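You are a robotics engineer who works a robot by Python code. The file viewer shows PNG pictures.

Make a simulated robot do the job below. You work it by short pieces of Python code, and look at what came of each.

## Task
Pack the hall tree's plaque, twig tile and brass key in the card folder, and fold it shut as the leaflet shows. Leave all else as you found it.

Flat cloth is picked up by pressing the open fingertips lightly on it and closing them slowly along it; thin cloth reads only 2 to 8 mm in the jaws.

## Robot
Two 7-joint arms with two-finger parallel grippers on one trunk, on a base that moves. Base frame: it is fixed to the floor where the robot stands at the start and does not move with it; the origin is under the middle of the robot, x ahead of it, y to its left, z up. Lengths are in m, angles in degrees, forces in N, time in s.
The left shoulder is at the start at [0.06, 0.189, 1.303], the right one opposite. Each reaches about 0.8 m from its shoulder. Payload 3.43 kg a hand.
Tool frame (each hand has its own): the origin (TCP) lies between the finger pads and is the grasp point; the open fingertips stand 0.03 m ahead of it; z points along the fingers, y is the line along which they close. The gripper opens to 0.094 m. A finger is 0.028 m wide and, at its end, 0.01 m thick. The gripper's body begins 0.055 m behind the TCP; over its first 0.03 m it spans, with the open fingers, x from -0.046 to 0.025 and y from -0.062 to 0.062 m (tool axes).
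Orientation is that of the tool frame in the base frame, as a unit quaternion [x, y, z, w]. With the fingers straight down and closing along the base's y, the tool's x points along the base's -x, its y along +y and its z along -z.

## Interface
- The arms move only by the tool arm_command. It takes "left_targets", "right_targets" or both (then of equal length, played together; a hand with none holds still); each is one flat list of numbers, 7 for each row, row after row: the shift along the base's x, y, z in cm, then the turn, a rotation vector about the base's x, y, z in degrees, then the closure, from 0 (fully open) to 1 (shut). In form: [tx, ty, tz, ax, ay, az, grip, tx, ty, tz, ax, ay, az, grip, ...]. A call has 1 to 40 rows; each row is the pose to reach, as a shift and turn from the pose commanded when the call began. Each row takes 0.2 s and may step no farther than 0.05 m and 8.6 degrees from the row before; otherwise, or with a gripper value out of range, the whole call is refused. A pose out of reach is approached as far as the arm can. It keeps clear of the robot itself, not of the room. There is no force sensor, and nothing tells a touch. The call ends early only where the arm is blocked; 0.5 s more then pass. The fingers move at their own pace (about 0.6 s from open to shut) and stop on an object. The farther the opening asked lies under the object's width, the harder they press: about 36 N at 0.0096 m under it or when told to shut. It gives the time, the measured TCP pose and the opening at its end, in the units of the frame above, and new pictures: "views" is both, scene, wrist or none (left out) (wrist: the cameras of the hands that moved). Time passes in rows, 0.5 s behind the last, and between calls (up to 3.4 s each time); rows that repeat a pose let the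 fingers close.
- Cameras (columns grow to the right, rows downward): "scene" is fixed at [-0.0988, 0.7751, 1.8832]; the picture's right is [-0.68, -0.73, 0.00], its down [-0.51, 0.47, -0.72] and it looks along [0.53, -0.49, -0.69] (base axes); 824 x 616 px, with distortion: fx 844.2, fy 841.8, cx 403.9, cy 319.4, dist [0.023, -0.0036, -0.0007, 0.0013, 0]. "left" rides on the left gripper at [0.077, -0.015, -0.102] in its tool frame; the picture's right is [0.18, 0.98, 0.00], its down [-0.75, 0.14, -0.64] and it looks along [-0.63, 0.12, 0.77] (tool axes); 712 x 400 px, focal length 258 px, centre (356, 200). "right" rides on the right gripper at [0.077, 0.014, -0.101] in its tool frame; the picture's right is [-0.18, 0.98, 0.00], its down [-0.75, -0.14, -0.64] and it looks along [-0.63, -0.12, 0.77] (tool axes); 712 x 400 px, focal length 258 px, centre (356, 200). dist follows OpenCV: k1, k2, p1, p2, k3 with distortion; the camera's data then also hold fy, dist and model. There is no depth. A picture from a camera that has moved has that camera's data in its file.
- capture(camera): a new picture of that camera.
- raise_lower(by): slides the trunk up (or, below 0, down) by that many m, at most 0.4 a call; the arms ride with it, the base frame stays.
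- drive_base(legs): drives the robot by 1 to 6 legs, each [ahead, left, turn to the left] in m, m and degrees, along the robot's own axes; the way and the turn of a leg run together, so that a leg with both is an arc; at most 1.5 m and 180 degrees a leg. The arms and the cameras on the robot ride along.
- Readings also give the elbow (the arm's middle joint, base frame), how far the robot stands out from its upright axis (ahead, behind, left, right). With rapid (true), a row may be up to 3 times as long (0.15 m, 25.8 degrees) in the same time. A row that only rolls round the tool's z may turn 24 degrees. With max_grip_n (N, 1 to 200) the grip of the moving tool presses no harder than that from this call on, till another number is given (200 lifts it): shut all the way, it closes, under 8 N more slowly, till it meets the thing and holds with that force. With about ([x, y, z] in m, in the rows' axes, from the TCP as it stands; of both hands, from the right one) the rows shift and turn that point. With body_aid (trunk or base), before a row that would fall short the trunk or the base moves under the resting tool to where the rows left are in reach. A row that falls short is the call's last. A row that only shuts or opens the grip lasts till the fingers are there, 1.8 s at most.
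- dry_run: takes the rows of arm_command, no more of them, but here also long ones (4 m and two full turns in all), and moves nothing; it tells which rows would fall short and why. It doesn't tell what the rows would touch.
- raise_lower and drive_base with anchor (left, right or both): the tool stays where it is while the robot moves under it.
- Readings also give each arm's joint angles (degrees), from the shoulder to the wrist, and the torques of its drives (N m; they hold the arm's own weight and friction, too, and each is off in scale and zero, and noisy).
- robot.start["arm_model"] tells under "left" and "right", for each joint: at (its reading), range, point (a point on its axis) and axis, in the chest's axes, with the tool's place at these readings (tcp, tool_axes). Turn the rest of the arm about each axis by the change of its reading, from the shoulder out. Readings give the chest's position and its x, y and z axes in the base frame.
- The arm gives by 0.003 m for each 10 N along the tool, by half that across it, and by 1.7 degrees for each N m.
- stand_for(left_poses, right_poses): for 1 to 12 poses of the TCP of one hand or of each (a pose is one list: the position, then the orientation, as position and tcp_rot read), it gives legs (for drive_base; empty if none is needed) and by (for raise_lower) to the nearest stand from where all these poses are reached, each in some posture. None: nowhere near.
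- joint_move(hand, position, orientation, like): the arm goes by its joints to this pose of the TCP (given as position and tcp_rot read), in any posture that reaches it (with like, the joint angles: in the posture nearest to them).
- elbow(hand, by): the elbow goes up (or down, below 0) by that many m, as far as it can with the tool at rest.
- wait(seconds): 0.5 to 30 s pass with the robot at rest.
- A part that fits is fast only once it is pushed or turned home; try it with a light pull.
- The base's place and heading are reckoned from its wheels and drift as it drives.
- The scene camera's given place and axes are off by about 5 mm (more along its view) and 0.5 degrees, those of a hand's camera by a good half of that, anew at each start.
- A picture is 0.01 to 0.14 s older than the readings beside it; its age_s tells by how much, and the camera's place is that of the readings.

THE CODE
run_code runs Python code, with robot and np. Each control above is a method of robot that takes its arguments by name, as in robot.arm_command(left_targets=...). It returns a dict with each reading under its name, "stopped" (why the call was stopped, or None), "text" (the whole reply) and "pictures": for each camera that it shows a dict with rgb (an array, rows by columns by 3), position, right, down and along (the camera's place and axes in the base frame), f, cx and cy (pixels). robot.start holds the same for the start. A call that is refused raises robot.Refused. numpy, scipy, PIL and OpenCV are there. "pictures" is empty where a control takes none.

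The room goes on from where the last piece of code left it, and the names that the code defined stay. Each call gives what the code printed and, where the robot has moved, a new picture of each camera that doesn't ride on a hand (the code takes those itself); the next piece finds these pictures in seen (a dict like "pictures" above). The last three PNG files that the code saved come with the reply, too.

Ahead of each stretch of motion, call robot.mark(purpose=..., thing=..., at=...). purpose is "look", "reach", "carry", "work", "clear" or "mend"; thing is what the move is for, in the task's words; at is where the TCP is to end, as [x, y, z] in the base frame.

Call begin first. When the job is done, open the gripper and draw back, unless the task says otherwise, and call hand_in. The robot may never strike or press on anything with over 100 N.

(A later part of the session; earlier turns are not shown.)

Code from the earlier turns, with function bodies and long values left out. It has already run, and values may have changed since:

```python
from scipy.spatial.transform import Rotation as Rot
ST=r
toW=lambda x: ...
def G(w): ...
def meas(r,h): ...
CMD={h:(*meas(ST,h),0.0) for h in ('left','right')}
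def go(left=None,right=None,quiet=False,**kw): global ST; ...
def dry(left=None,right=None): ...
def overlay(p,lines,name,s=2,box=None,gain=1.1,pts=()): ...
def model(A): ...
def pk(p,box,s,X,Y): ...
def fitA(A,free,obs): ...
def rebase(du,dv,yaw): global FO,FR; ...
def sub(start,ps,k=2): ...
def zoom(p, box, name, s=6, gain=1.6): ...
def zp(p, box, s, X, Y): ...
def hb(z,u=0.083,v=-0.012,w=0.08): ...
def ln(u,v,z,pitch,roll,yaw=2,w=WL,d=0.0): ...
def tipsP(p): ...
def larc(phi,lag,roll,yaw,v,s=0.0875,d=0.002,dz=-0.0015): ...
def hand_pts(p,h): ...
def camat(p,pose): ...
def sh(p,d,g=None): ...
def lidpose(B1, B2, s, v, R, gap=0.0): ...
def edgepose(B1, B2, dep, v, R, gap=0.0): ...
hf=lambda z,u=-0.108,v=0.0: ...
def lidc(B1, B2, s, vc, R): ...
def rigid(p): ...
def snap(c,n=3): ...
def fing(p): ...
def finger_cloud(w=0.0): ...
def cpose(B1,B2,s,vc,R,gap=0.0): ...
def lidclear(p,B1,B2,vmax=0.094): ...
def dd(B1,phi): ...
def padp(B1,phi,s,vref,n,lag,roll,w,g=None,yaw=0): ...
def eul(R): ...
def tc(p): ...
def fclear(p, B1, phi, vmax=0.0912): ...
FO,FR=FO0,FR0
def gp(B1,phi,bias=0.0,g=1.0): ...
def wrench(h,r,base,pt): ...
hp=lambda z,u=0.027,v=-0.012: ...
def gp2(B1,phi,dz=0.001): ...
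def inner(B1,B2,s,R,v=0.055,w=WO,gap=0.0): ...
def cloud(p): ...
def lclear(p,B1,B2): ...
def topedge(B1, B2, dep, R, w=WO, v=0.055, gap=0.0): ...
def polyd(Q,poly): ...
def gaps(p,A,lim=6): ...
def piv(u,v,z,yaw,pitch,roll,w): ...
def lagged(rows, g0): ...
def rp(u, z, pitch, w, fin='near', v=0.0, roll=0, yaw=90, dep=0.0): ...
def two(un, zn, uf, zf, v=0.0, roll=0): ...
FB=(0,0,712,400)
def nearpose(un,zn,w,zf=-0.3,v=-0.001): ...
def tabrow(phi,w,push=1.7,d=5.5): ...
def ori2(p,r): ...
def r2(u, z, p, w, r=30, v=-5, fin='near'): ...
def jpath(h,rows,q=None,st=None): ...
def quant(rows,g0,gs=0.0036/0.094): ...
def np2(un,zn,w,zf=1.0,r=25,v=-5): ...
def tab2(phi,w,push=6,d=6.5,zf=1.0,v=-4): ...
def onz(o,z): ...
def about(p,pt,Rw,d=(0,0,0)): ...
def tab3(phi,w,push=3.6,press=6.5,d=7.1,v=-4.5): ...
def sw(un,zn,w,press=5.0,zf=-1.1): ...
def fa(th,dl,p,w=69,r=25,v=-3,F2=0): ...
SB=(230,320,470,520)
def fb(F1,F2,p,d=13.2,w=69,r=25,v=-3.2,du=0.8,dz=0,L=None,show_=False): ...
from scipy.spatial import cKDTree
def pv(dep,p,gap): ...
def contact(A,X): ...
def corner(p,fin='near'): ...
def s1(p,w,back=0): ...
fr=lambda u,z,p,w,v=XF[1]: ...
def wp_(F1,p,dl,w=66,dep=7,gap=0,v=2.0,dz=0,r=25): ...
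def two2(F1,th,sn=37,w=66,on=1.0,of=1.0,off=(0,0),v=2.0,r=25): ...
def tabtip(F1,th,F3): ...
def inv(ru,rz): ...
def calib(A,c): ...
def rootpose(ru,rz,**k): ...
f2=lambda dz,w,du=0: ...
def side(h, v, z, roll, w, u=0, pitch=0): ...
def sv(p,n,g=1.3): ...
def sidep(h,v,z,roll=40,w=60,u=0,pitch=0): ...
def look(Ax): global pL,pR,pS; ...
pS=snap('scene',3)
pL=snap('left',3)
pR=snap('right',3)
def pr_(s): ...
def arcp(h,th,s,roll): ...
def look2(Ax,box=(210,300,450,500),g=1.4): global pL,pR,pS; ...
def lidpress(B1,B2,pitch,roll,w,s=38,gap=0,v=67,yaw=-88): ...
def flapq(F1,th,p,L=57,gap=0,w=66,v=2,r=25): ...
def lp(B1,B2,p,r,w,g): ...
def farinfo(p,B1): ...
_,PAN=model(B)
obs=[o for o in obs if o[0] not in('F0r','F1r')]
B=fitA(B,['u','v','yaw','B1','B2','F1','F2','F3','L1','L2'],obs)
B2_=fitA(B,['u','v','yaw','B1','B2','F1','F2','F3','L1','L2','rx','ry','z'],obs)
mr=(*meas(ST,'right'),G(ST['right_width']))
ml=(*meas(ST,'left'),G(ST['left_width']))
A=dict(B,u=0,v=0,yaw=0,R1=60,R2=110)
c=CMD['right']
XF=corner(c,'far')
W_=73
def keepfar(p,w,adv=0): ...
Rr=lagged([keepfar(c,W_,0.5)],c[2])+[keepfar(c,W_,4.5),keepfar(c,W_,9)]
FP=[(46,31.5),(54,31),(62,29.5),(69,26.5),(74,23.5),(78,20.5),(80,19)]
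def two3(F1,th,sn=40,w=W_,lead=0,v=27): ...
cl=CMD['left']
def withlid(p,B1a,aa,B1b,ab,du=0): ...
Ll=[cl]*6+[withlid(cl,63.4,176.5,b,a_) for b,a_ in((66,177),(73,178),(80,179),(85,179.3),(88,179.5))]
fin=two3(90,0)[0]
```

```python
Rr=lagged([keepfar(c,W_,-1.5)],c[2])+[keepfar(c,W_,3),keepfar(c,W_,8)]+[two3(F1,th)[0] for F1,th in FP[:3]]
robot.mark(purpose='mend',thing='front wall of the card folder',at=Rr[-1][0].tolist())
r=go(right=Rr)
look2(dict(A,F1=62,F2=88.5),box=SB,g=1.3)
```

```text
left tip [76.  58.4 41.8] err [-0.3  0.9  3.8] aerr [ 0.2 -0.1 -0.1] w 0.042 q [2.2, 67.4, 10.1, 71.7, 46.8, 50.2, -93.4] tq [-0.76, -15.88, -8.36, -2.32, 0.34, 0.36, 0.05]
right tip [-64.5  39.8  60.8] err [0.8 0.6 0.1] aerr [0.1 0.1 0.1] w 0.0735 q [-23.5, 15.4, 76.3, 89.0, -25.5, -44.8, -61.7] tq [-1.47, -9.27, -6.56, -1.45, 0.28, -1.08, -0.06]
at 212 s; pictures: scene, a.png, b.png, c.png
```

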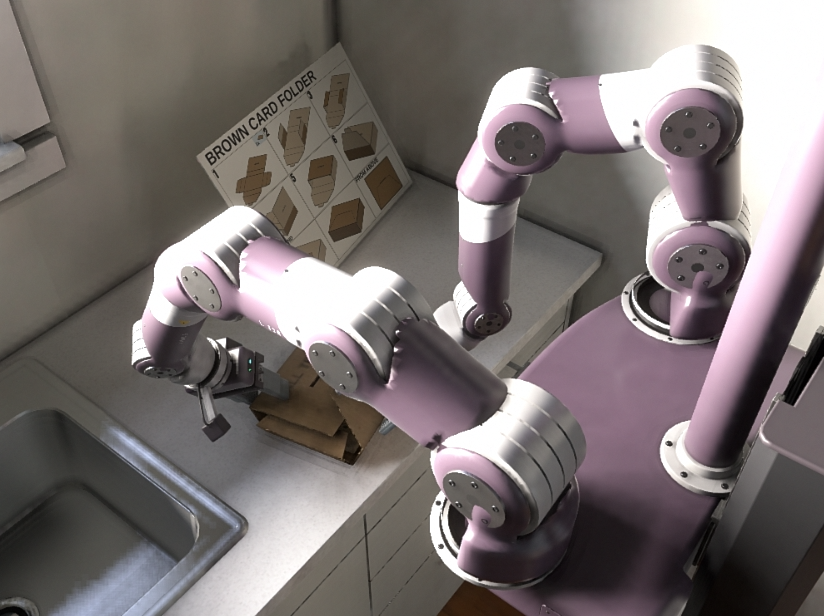

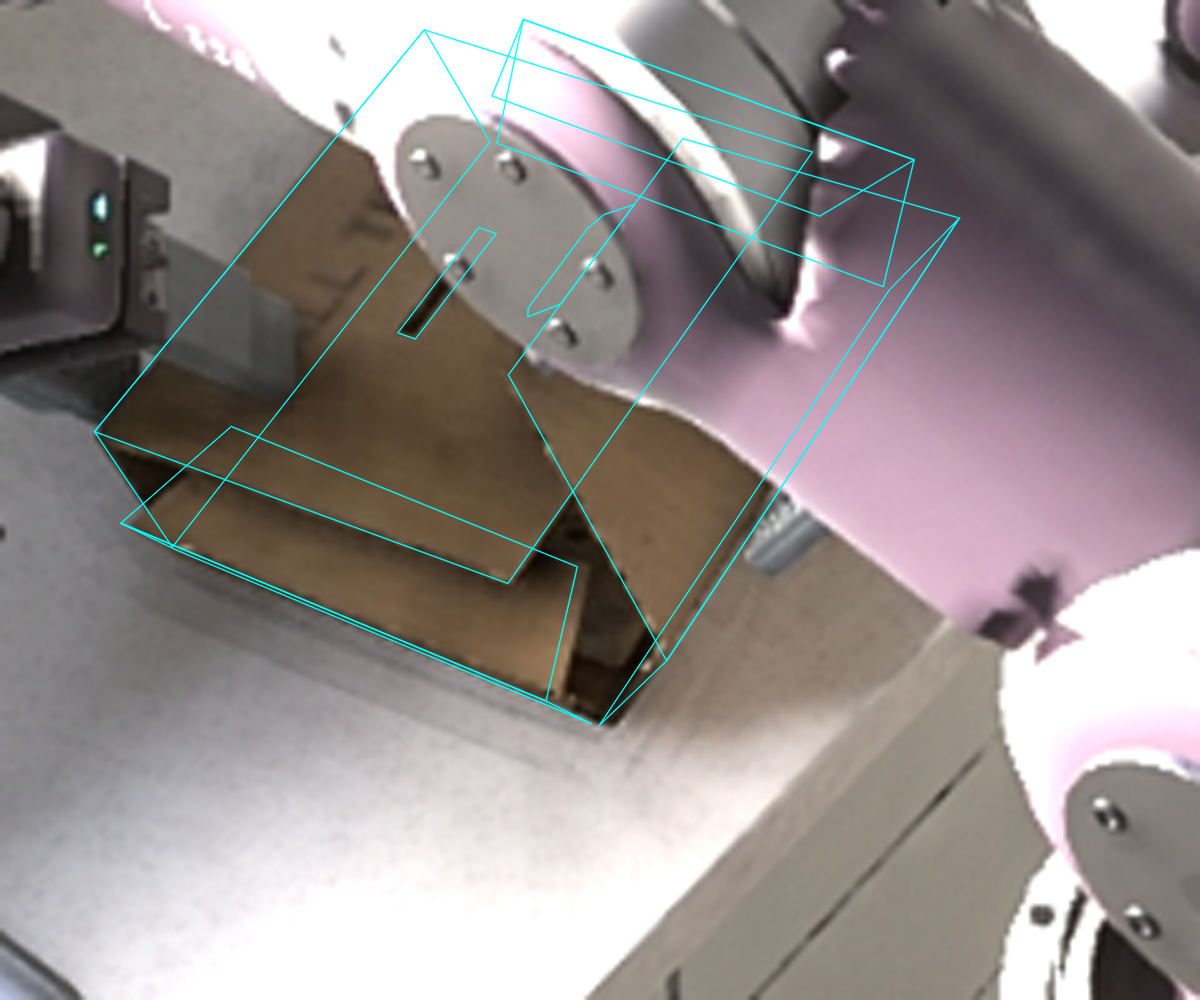

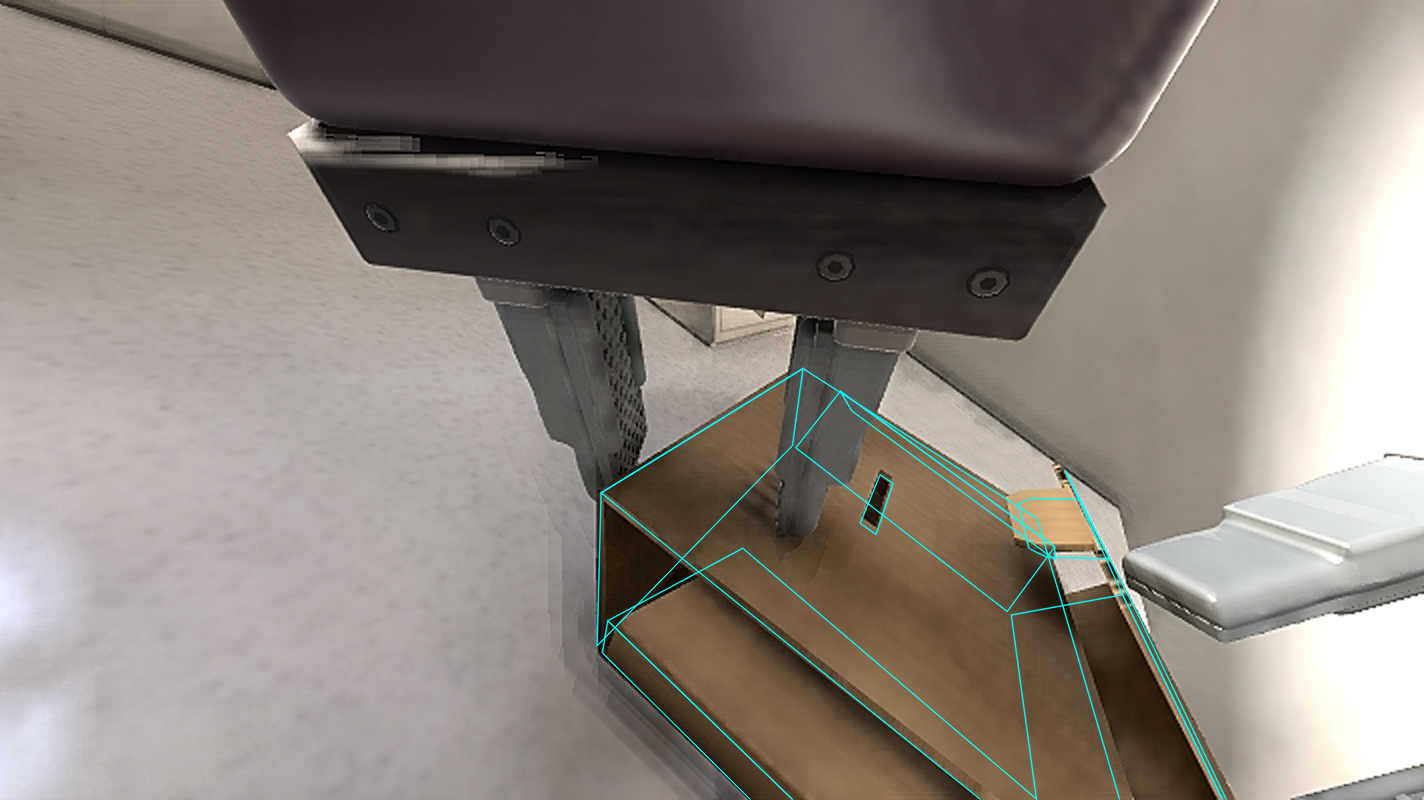

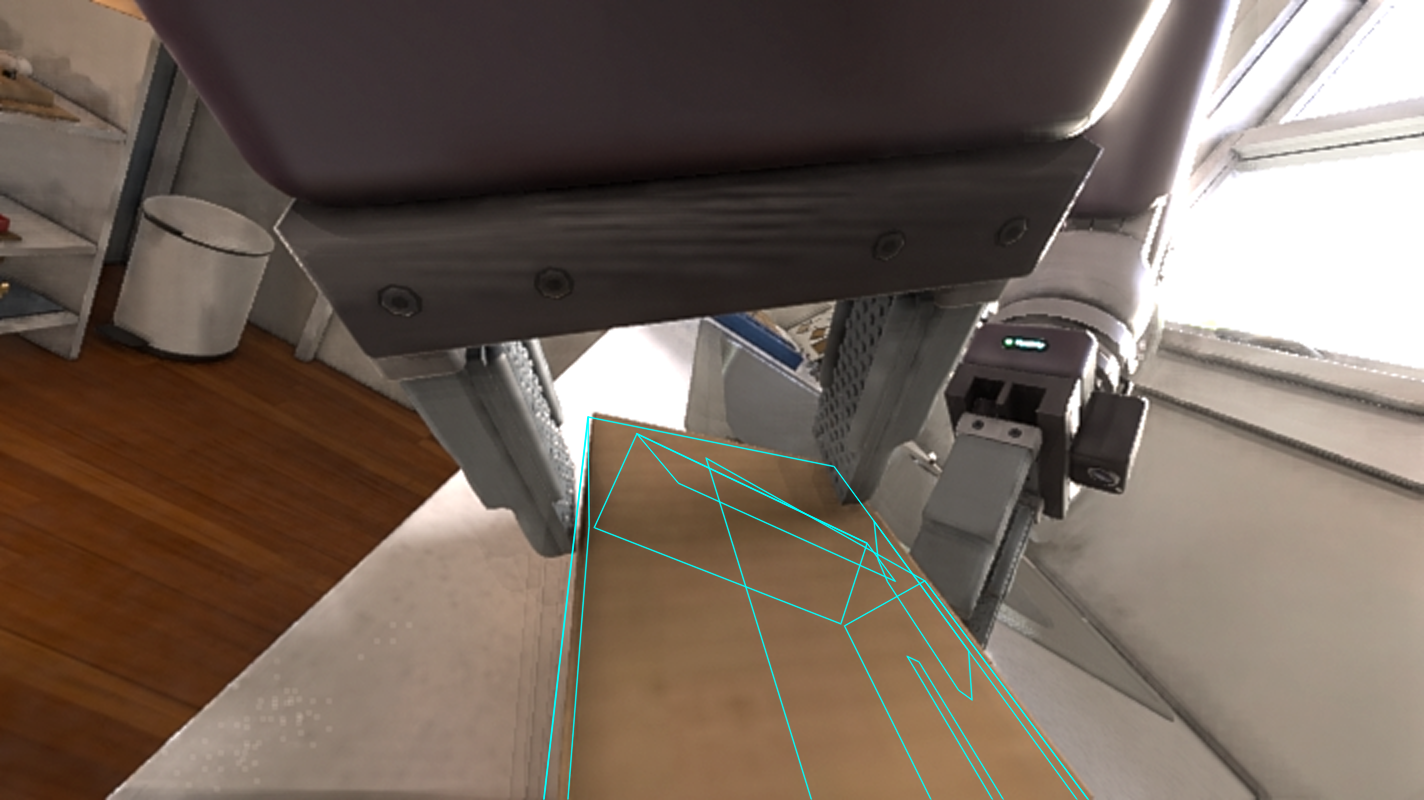

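```python
obs=[('B1l',pk(pS,SB,5,98,436)),('B2l',pk(pS,SB,5,508,582)),('L1b',pk(pS,SB,5,138,528)),('L1f',pk(pS,SB,5,566,696)),('L2f',pk(pS,SB,5,590,566)),('F0l',pk(pS,SB,5,614,724)),('F1l',pk(pS,SB,5,662,645)),('S0l',pk(pS,SB,5,402,332)),
('B1l',pk(pL,FB,2,601,492)),('B0l',pk(pL,FB,2,600,652)),('L1b',pk(pL,FB,2,613,624)),('S0l',pk(pL,FB,2,862,523)),('S1r',pk(pL,FB,2,892,476)),('F2r',pk(pL,FB,2,1058,467)),('T2r',pk(pL,FB,2,1005,497)),('T2l',pk(pL,FB,2,1014,541)),
('F1l',pk(pR,FB,2,595,413))]
B=fitA(dict(A,F1=68,F2=82),['u','v','yaw','B1','B2','F1','F2','F3','L1','L2'],obs)
P_,_=model(B); print({k:(P_[k]*1000).round(1) for k in('F1l','F1r','B1l','B2l','T2l','T2r','F2l','S0l','S0r')})
for h in('left','right'): print(h,gaps((*meas(ST,h),G(ST[h+'_width'])),B,12)); print(tipsP((*meas(ST,h),G(ST[h+'_width']))).round(1)[4:])
```

```text
{'u': -1.3, 'v': -0.5, 'yaw': 0.3, 'B1': 61.4, 'B2': 113.8, 'F1': 66.6, 'F2': 86.1, 'F3': 69.8, 'L1': 60.4, 'L2': 111.9} res [-0.5 -0.5  0.2 -1.2 -2.2 -0.9 -2.4  0.6 -1.   0.2 -1.6  0.2  0.   1.3
 -0.9 -0.3  0.2 -1.8 -0.9  0.9 -1.6 -0.5  0.6  0.9 -0.5 -2.4  2.   0.8
 -0.8 -0.1 -0.7  0.2  0.5 -1.5]
{'F1l': array([-92.4,  90.2,  44.5]), 'F1r': array([-91.4, -92.2,  44.5]), 'B1l': array([91.1, 91.2, 39.4]), 'B2l': array([-45.2,  90.5,  50.8]), 'T2l': array([-6.4, 16.5, 68.7]), 'T2r': array([ -6.2, -17.5,  68.7]), 'F2l': array([-20.5,  49.9,  81.5]), 'S0l': array([31.7, 22.9, 44.4]), 'S0r': array([ 32. , -23.5,  44.4])}
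left {'L2-': 9.2, 'B1+': -0.9, 'B2+': -0.3, 'B2-': 1.4, 'zmin': 24.9}
[[51.5 63.6 44.9]
 [45.  61.5 48. ]
 [87.8 75.6 27.6]
 [94.3 77.7 24.5]]
right {'F1+': 1.4, 'F2+': 3.9, 'F2-': 1.8, 'T-': 7.9, 'zmin': 29.1}
[[-31.8  27.2  78.6]
 [-25.8  27.2  83.1]
 [-89.9  27.2  33.6]
 [-95.9  27.1  29.1]]
at 212 s; pictures: none, as the robot has not moved
```

```python
Ll=[withlid(cl,63.4,176.5,b,a_) for b,a_ in((66.5,177),(72,177.8),(78,178.5),(83,179),(86.5,179.3),(88,179.5))]
Rr=[two3(F1,th,lead=(F1-56)/24*1.0)[0] for F1,th in[(66,28),(70.5,25.6),(74.5,23.2),(77.5,21),(79.3,19.5),(80,19)]]
robot.mark(purpose='work',thing='back and front walls of the card folder',at=Rr[-1][0].tolist())
r=go(Ll,Rr)
look2(dict(A,F1=80,F2=81,B1=88,B2=91.5,F3=71),box=SB,g=1.3)
```

```text
left tip [58.3 57.8 44.6] err [1.  0.3 2.4] aerr [0.  0.2 0.2] w 0.042 q [1.6, 61.3, 14.4, 78.8, 52.5, 44.4, -101.2] tq [-1.6, -14.82, -7.42, -0.96, 0.13, 0.98, 0.1]
right tip [-48.3  38.9  59.9] err [-0.2 -0.3 -0.5] aerr [-0.1  0.   0.2] w 0.0738 q [-21.4, 20.6, 64.1, 89.4, -41.6, -31.7, -43.9] tq [-1.36, -11.14, -7.68, -3.19, 0.45, -1.36, -0.15]
at 213 s; pictures: scene, a.png, b.png, c.png
```

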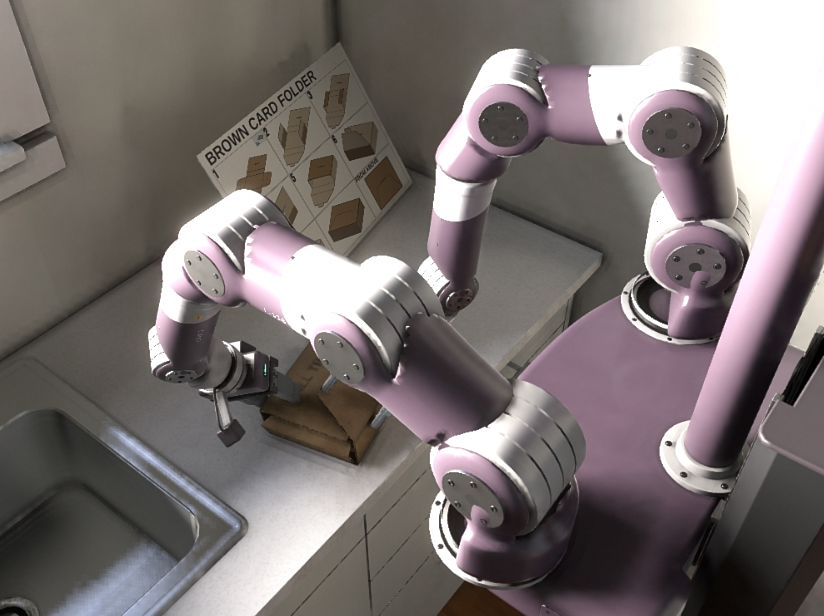

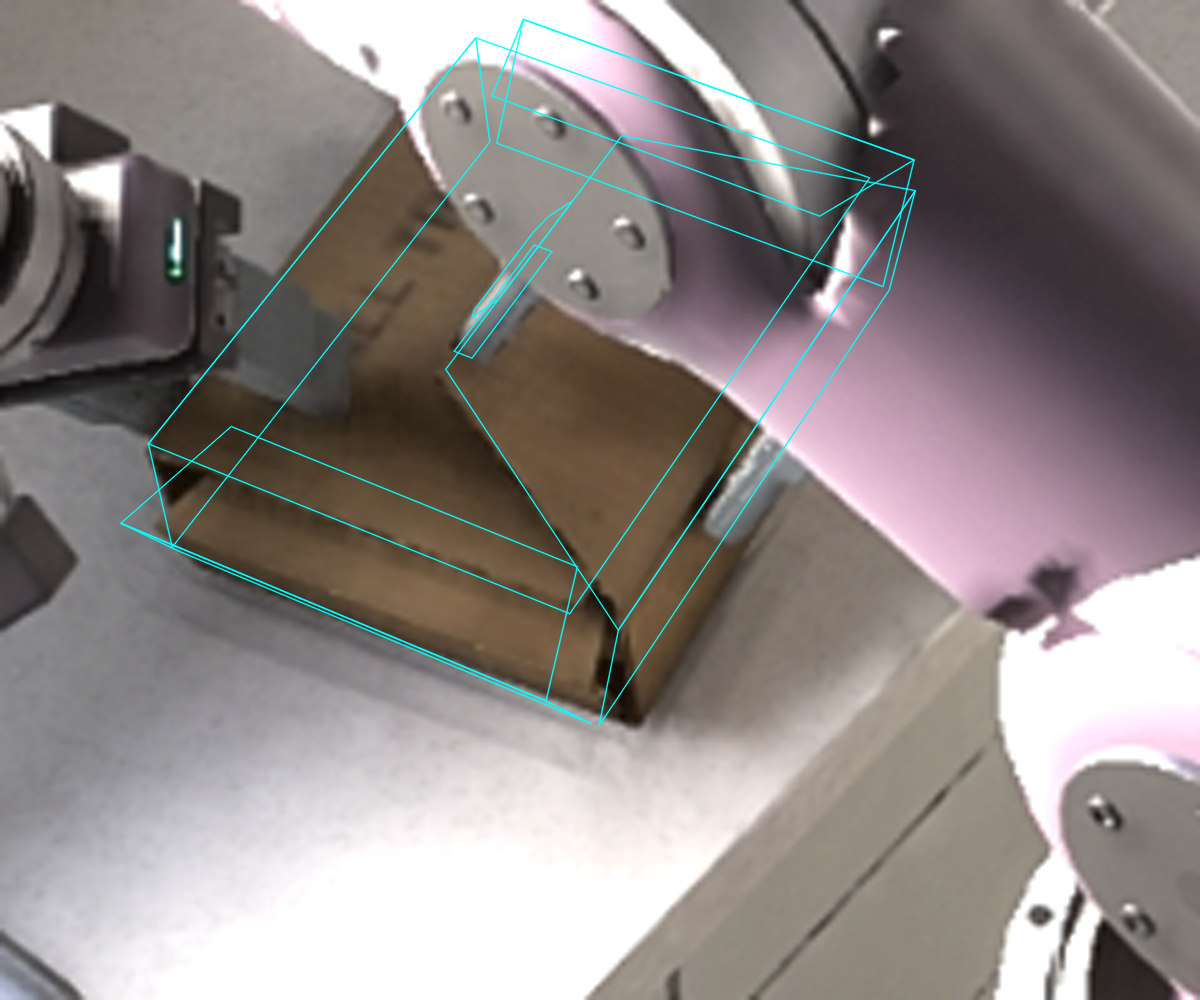

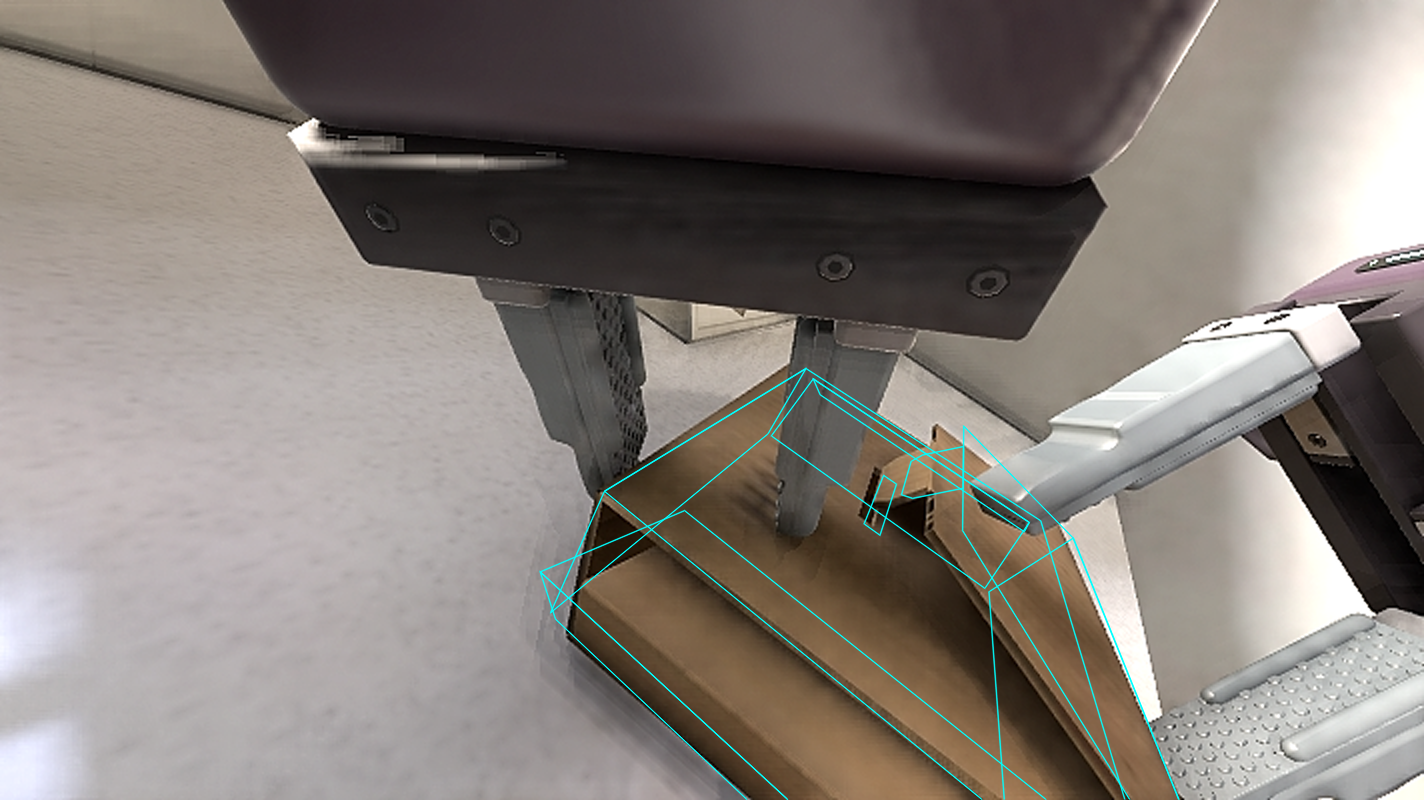

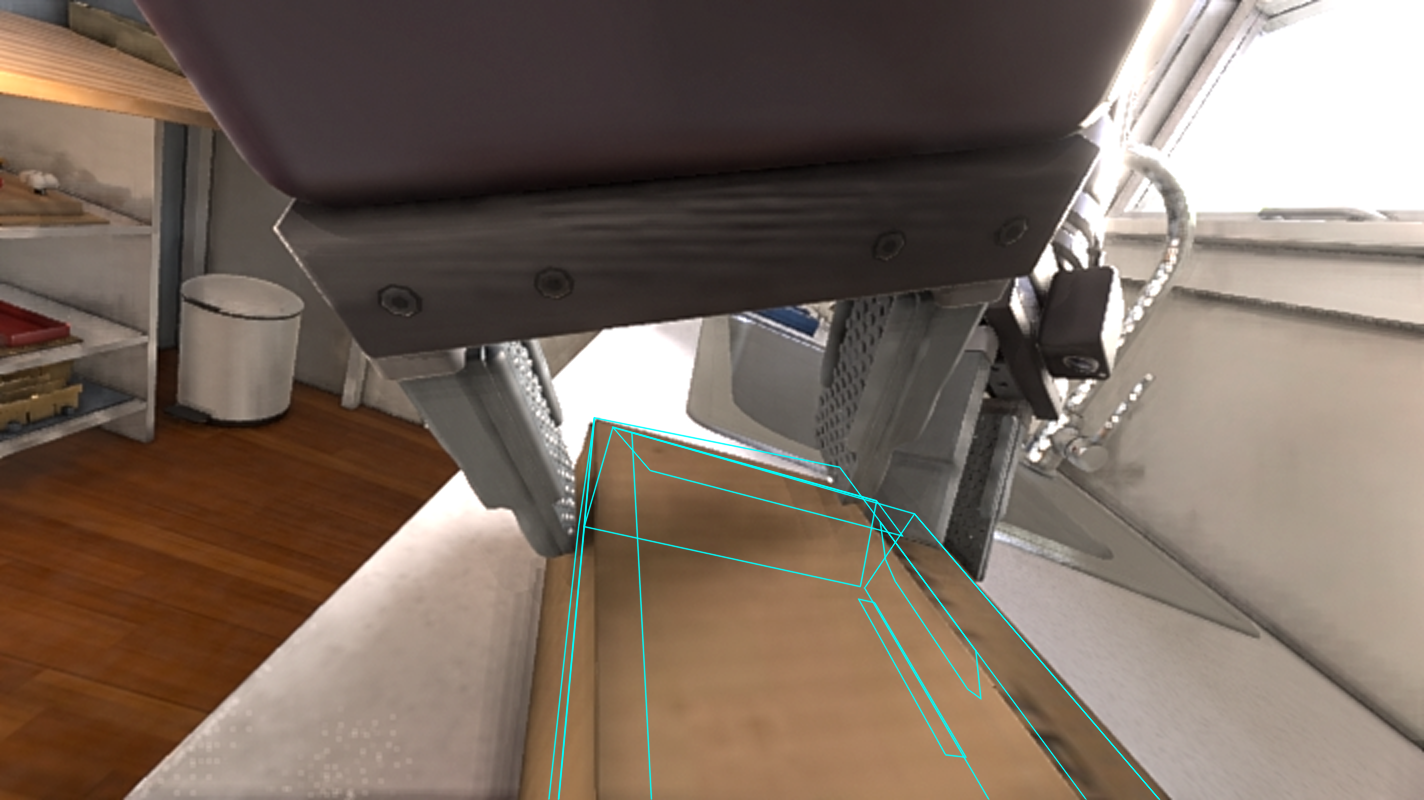

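```python
bT=(820,400,1060,600); zoom(pL,bT,'a.png',s=10,gain=1.7)
zoom(pS,(500,760,760,940),'b.png',s=10,gain=1.8)
```

```text
at 213 s; pictures: a.png, b.png
```

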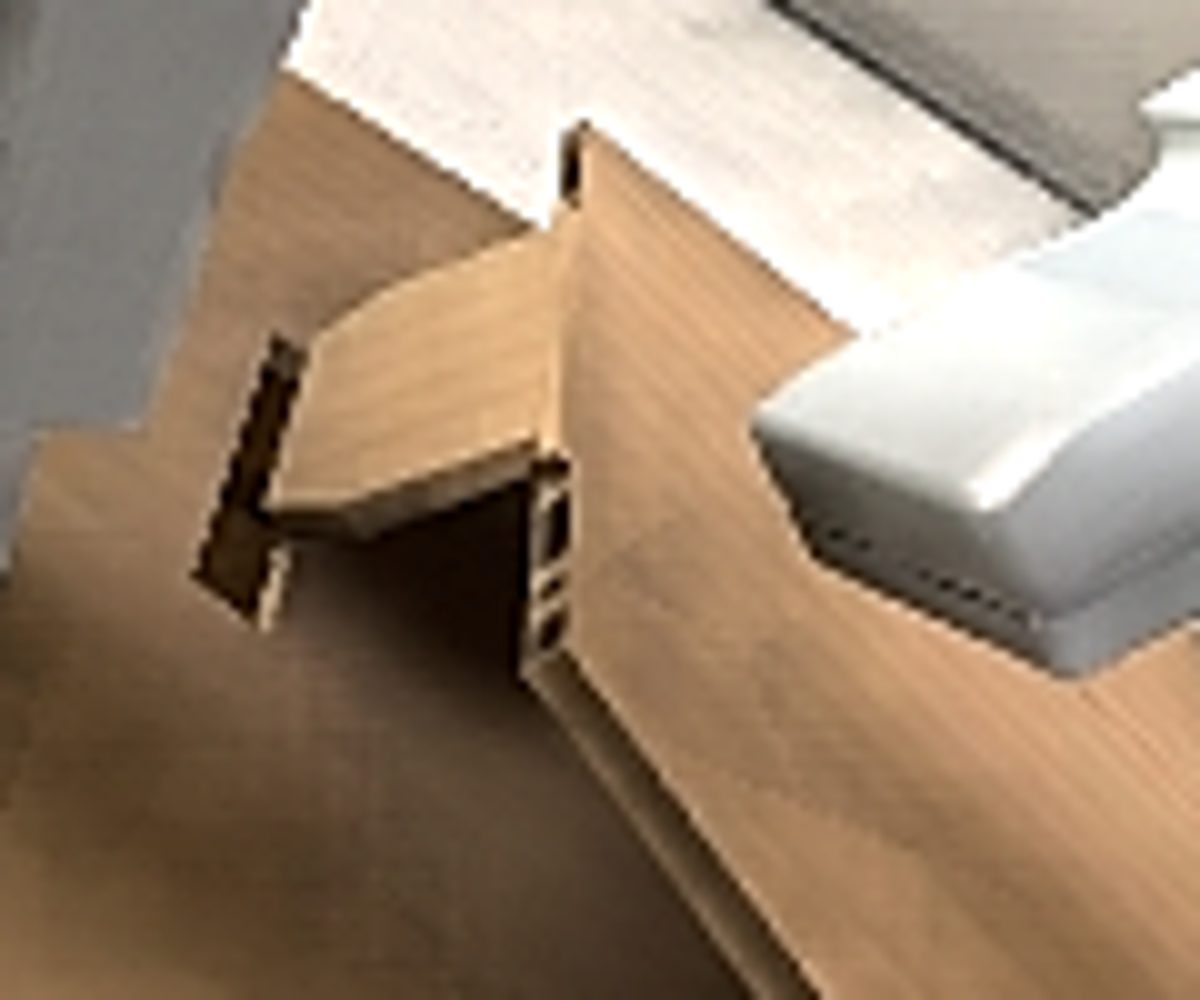

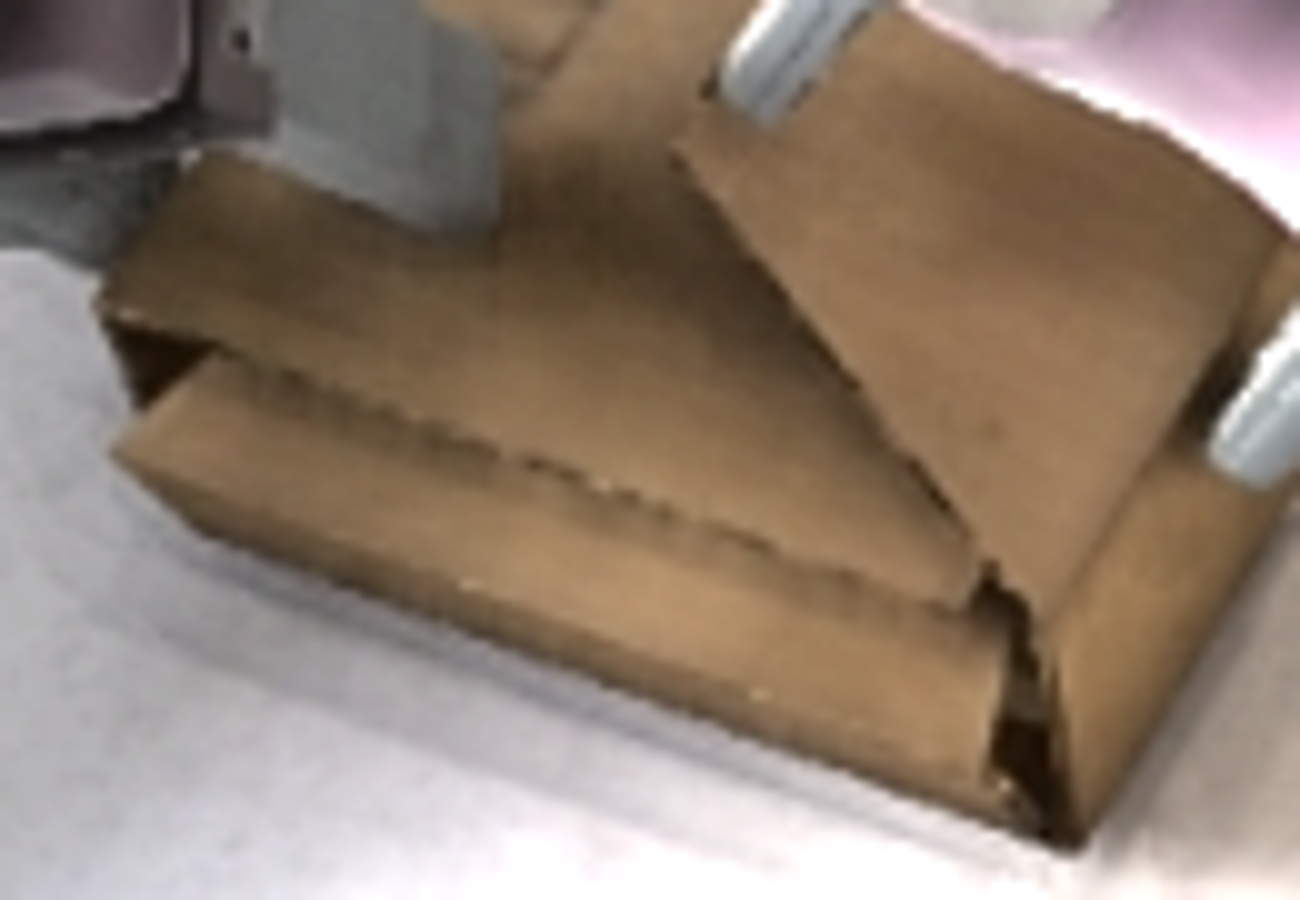

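```python
bZ=(500,760,760,940)
obs=[('B1l',zp(pS,bZ,10,98,305)),('B2l',zp(pS,bZ,10,962,610)),('L1b',zp(pS,bZ,10,113,452)),('L1f',zp(pS,bZ,10,985,778)),('F0l',zp(pS,bZ,10,1082,848)),('F1l',zp(pS,bZ,10,1043,632)),('F2l',zp(pS,bZ,10,675,148)),
('B1l',pk(pL,FB,2,602,493)),('B0l',pk(pL,FB,2,569,635)),('L1b',pk(pL,FB,2,581,587)),('S0l',zp(pL,bT,10,195,575)),('S1l',zp(pL,bT,10,265,630)),('S0r',zp(pL,bT,10,275,335)),('F2r',zp(pL,bT,10,577,128)),('F2l',zp(pL,bT,10,545,662)),('T2r',zp(pL,bT,10,305,352)),('T2l',zp(pL,bT,10,268,512)),('T0l',zp(pL,bT,10,545,458)),
('F1l',pk(pR,FB,2,592,421))]
B=fitA(dict(A,u=-8,F1=92,F2=75,B1=78,B2=100),['u','v','yaw','B1','B2','F1','F2','F3','L1','L2'][:-1],obs)
B2_=fitA(B,['u','v','yaw','B1','B2','F1','F2','F3','L1','rx','ry','z'],obs)
P_,_=model(B); print({k:(P_[k]*1000).round(1) for k in('F1l','F1r','B1l','B2l','T2l','T2r','T0l','S0l','S0r','S1l')})
for h in('left','right'): print(h,gaps((*meas(ST,h),G(ST[h+'_width'])),B,12)); print(tipsP((*meas(ST,h),G(ST[h+'_width']))).round(1)[4:])
```

```text
{'u': -4.4, 'v': -2.5, 'yaw': 2.5, 'B1': 77.8, 'B2': 100.7, 'F1': 90.4, 'F2': 76.8, 'F3': 70.6, 'L1': 64.5} res [-0.3 -0.8 -0.5 -1.5 -0.7 -0.4 -0.4 -0.6 -1.3 -0.5  0.8 -0.7 -0.2  0.4
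  0.4 -1.4 -0.7  0.7 -0.3 -0.4  0.5 -0.7 -0.4 -0.5  0.4  0.   0.9 -0.4
  0.7 -1.5 -1.8  1.5 -0.5 -0.3 -0.5 -0.  -1.9 -0.9]
{'u': -4.0, 'v': -1.6, 'yaw': 2.8, 'B1': 77.6, 'B2': 101.0, 'F1': 90.9, 'F2': 76.6, 'F3': 71.2, 'L1': 64.3, 'rx': 0.3, 'ry': -0.5, 'z': -0.6} res [-0.6 -0.9 -0.4 -1.2 -1.  -0.3 -0.3 -0.3 -1.4 -0.3  0.8 -0.7 -0.4  0.5
  0.1 -0.5 -0.3  0.7 -0.7 -0.6  0.3 -0.7 -0.7 -0.6  0.6  0.1  1.5 -0.2
  0.1 -1.5 -1.4  1.5 -0.5 -0.4 -0.6  0.1 -1.8 -0.4]
{'F1l': array([-78.9,  85.5,  48.6]), 'F1r': array([-70.9, -96.7,  48.6]), 'B1l': array([72.2, 92.1, 44. ]), 'B2l': array([-64.5,  86.2,  47.5]), 'T2l': array([13. , 15.3, 50.4]), 'T2r': array([ 14.5, -18.7,  50.4]), 'T0l': array([ 2.7, 19.1, 66.5]), 'S0l': array([15.2, 21.6, 45.5]), 'S0r': array([ 17.2, -24.8,  45.5]), 'S1l': array([ 9.2, 21.3, 45.7])}
left {'L2-': 8.2, 'B1+': -0.2, 'B2+': 0.1, 'B2-': 0.7, 'zmin': 28.5}
[[33.7 62.9 46.5]
 [27.1 60.7 49.3]
 [70.7 75.  30.9]
 [77.3 77.2 28.1]]
right {'F1+': 1.2, 'F2+': 5.2, 'F2-': 7.4, 'zmin': 34.8}
[[-12.7  26.4  71.4]
 [ -6.1  26.4  74.8]
 [-78.4  26.1  37.8]
 [-85.1  26.   34.4]]
at 213 s; pictures: none, as the robot has not moved
```

```python
rebase(B['u'],B['v'],B['yaw']); A=dict(B,u=0,v=0,yaw=0,L2=106,R1=64,R2=106)
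c=CMD['right']; cl=CMD['left']; print(corner(c),corner(c,'far'),eul(c[1]))
mr=(*meas(ST,'right'),G(ST['right_width'])); print(corner(mr))
def two4(F1,th,sn,w=W_,on=1.0,of=1.0,v=38): return two2(F1,th,sn,w=w,on=on,of=of,v=v)
SQ=[(89,18.5,35,2.0,30),(87.5,17.5,29.5,1.5,32),(86,17,24,1.1,34),(84.5,17,19,0.8,36),(83.3,17,15.5,0.6,37.5),(83,17,14.5,0.5,38)]
Rr=[]
for F1,th,sn,on,v in SQ:
    p,pp,L_=two4(F1,th,sn,on=on,v=v); Rr.append(p); print(F1,round(pp,1),round(L_,1),corner(p).round(1),corner(p,'far').round(1),tabtip(F1,th,71)[1].round(1))
Ll=[sh(cl,(-0.0075*t,0,0.0002*t)) for t in(0.05,0.2,0.45,0.72,0.93,1)]
fin,pp,L_=two4(90,0,14.5); print(pp,L_,'hh',cKDTree(cloud(Ll[-1])[1]).query(cloud(fin)[1])[0].min())
dry(Ll,Rr+[fin]);
```

```text
[-72.18400526  32.67972594  38.67469438] [-7.27852931 29.84589166 71.96506198] [100.  26.  27.]
[-72.80013192  32.2261131   38.00981392]
89 29.8 65.3 [-73.5  30.   34. ] [-10.2  30.   70.3] [16.2 59.1]
87.5 33.4 63.5 [-73.7  32.   28.4] [-12.8  32.   68.6] [15.1 57.5]
86 37.6 61.5 [-73.7  34.   22.9] [-15.8  34.   67.4] [13.9 56.7]
84.5 42.0 59.3 [-73.5  36.   17.8] [-19.2  36.   66.7] [12.6 56.6]
83.3 45.2 57.7 [-73.3  37.5  14.3] [-21.8  37.5  66.1] [11.6 56.5]
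83 46.1 57.2 [-73.2  38.   13.3] [-22.5  38.   65.9] [11.3 56.4]
29.63813969597338 62.449113468983946 hh 0.03189532995489357
every row is in reach
at 213 s; pictures: scene
```

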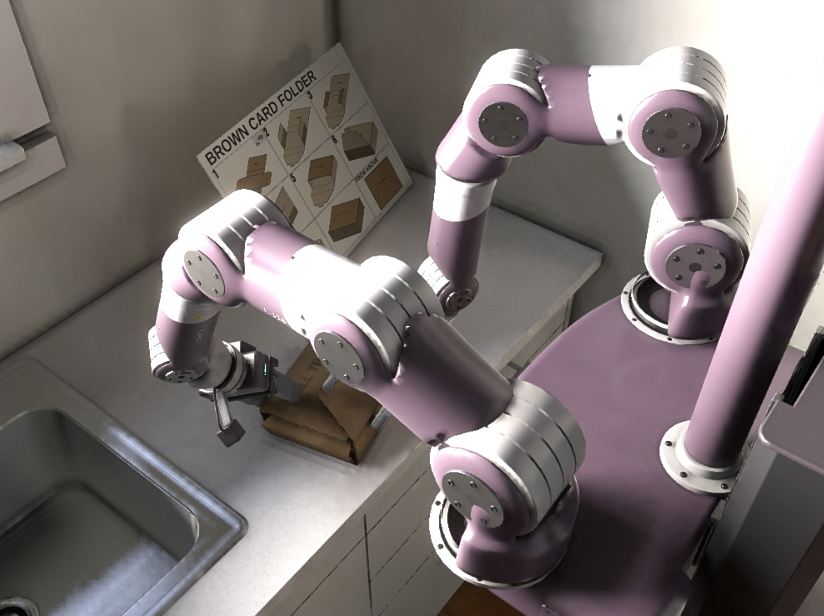

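```python
robot.mark(purpose='work',thing='back and front walls of the card folder',at=Rr[-1][0].tolist())
r=go(Ll,Rr)
look2(dict(A,F1=83,F2=80,B1=89,B2=90.5),box=SB,g=1.3)
zoom(pL,bT,'c.png',s=10,gain=1.7); zoom(pS,bZ,'a.png',s=10,gain=1.8)
```

```text
left tip [58.6 57.9 43.8] err [1.6 0.7 1.4] aerr [-0.  -0.2  0.2] w 0.043 q [1.5, 59.9, 15.6, 80.4, 54.1, 43.2, -103.1] tq [-1.86, -13.33, -6.02, 0.33, 0.02, 1.1, 0.07]
right tip [-52.2  50.5  44.4] err [-0.1  0.2  1. ] aerr [0.2 0.5 0.1] w 0.0738 q [-24.1, 21.4, 81.5, 81.6, -22.1, -55.1, -69.6] tq [-0.89, -11.02, -7.8, -2.78, 0.34, -1.67, -0.14]
at 215 s; pictures: scene, b.png, c.png, a.png
```

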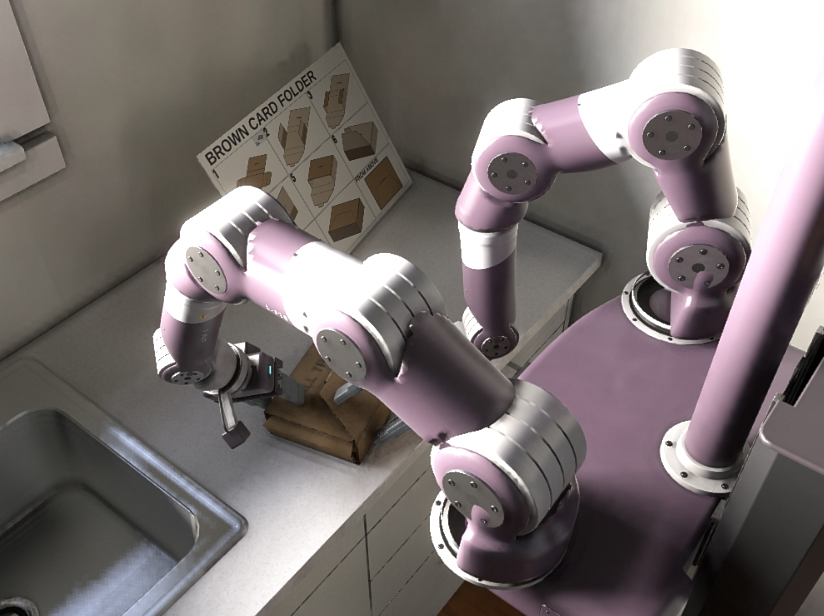

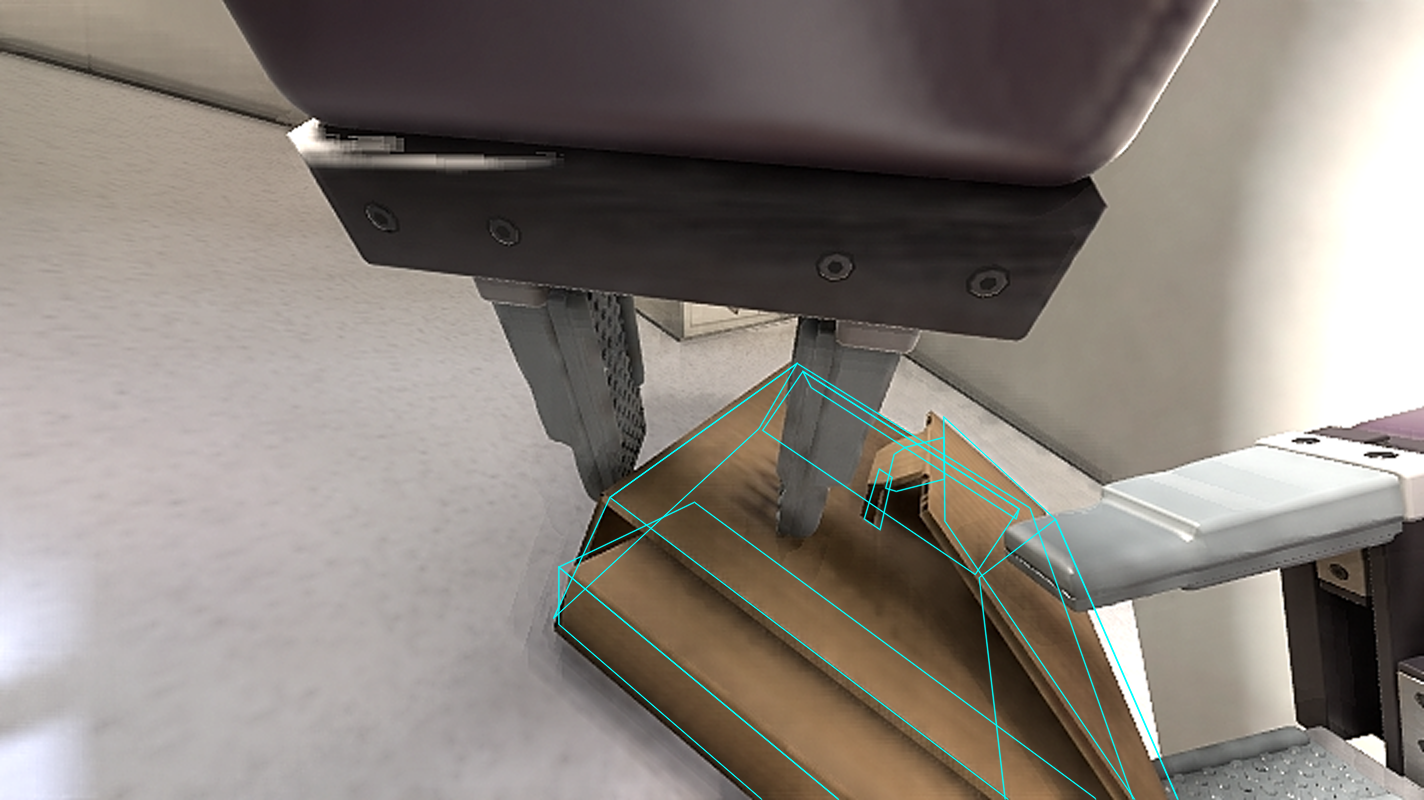

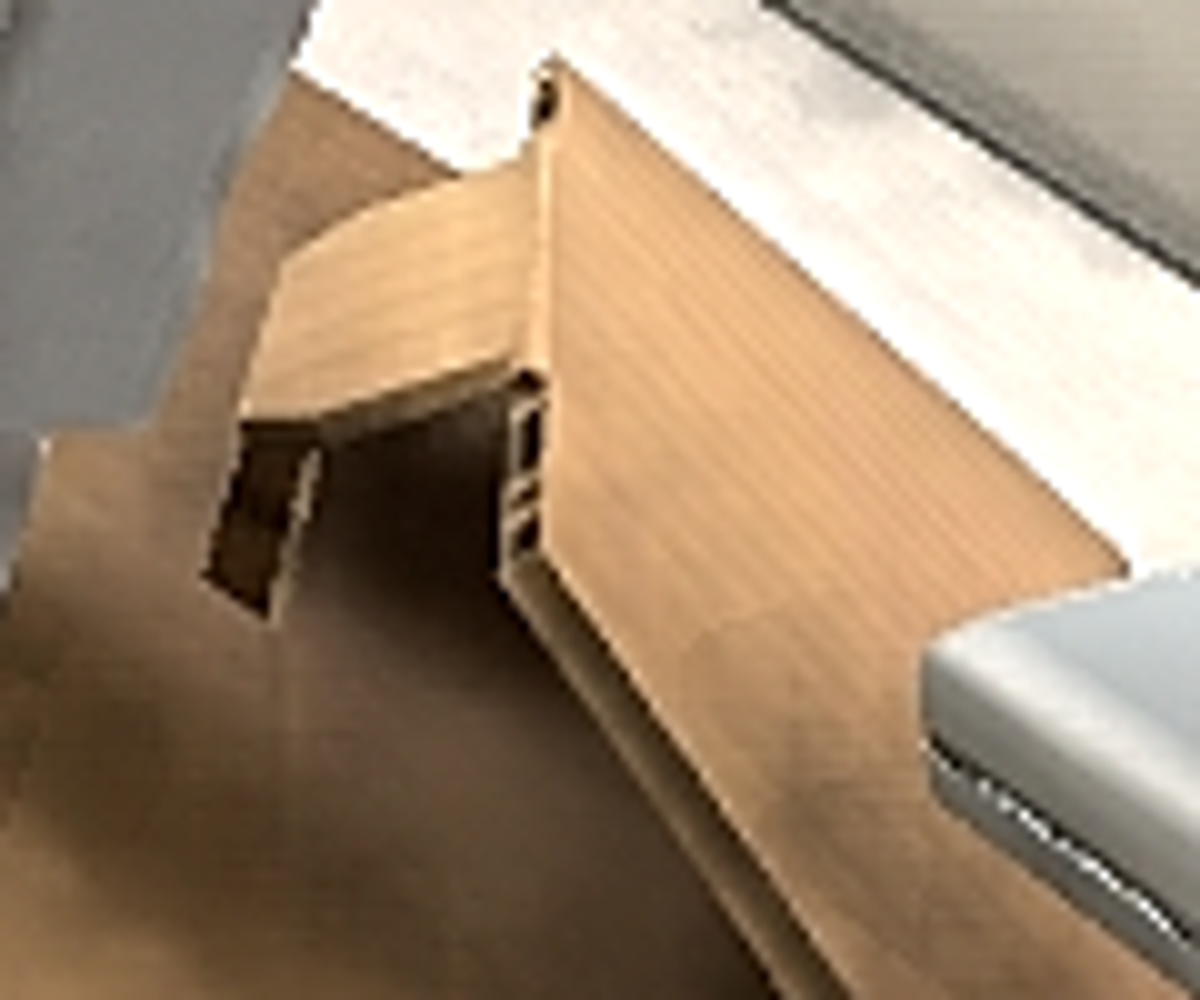

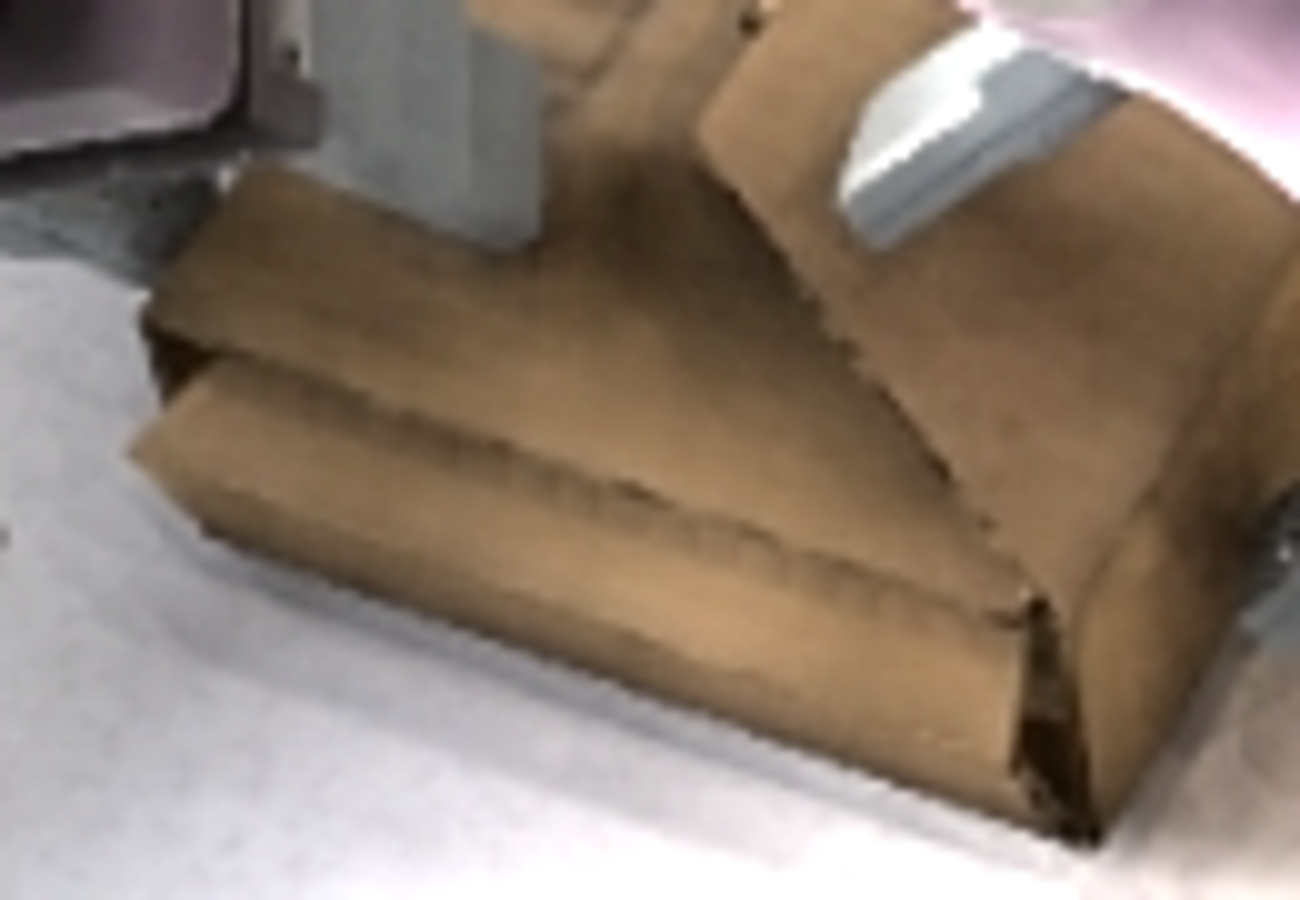

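```python
obs=[('B1l',zp(pS,bZ,10,146,322)),('B2l',zp(pS,bZ,10,1018,622)),('L1b',zp(pS,bZ,10,128,452)),('L1f',zp(pS,bZ,10,1008,772)),('F0l',zp(pS,bZ,10,1097,842)),('F1l',zp(pS,bZ,10,1072,622)),('F2l',zp(pS,bZ,10,700,140)),
('B1l',pk(pL,FB,2,603,496)),('B0l',pk(pL,FB,2,556,626)),('L1b',pk(pL,FB,2,566,571)),('S0l',zp(pL,bT,10,203,578)),('S1l',zp(pL,bT,10,272,622)),('F2r',zp(pL,bT,10,550,62)),('F2l',zp(pL,bT,10,523,567)),('T2r',zp(pL,bT,10,280,275)),('T2l',zp(pL,bT,10,242,430)),('T0l',zp(pL,bT,10,523,372))]
B=fitA(dict(A,F1=87,F2=77,B1=87,B2=93),['u','v','yaw','B1','B2','F1','F2','F3','L1'],obs)
P_,_=model(B); print({k:(P_[k]*1000).round(1) for k in('F1l','F1r','B1l','B2l','T2l','T2r','T0l','S0l','S0r','S1l','S1r')})
for h in('left','right'): print(h,gaps((*meas(ST,h),G(ST[h+'_width'])),B,12)); print(tipsP((*meas(ST,h),G(ST[h+'_width']))).round(1)[4:])
```

```text
{'u': -0.8, 'v': -0.0, 'yaw': 0.8, 'B1': 85.1, 'B2': 94.1, 'F1': 89.7, 'F2': 75.1, 'F3': 72.3, 'L1': 65.9} res [-0.6 -0.6 -0.5 -0.9 -0.8  0.  -0.5 -0.7 -1.1  0.   0.1  0.3 -1.   0.3
 -0.3 -0.4 -0.2  0.6 -0.6 -0.6  0.7  0.1 -0.3 -0.7  1.2  0.1  0.7 -1.
 -1.5  1.3 -0.5 -0.2 -0.2  0.3]
{'F1l': array([-73.2,  90.2,  48.6]), 'F1r': array([-70.7, -92.2,  48.6]), 'B1l': array([72.7, 92.2, 44.8]), 'B2l': array([-64. ,  90.3,  46.7]), 'T2l': array([15.9, 17.2, 53.8]), 'T2r': array([ 16.4, -16.8,  53.8]), 'T0l': array([ 5.5, 21.4, 69.7]), 'S0l': array([13.7, 23.4, 45.7]), 'S0r': array([ 14.4, -23. ,  45.7]), 'S1l': array([ 7.7, 23.3, 45.8]), 'S1r': array([  8.4, -23.1,  45.8])}
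left {'L2-': 5.8, 'B1+': -0.3, 'B2+': 1.9, 'B2-': -0.5, 'zmin': 27.6}
[[33.7 63.9 45.7]
 [27.  62.  48.4]
 [72.3 74.7 29.9]
 [79.  76.5 27.2]]
right {'F1+': 0.6, 'F2-': 3.4, 'zmin': 8.4}
[[-22.1  37.8  66.6]
 [-16.9  37.8  72. ]
 [-73.7  38.   13.9]
 [-79.   38.    8.5]]
at 215 s; pictures: none, as the robot has not moved
```

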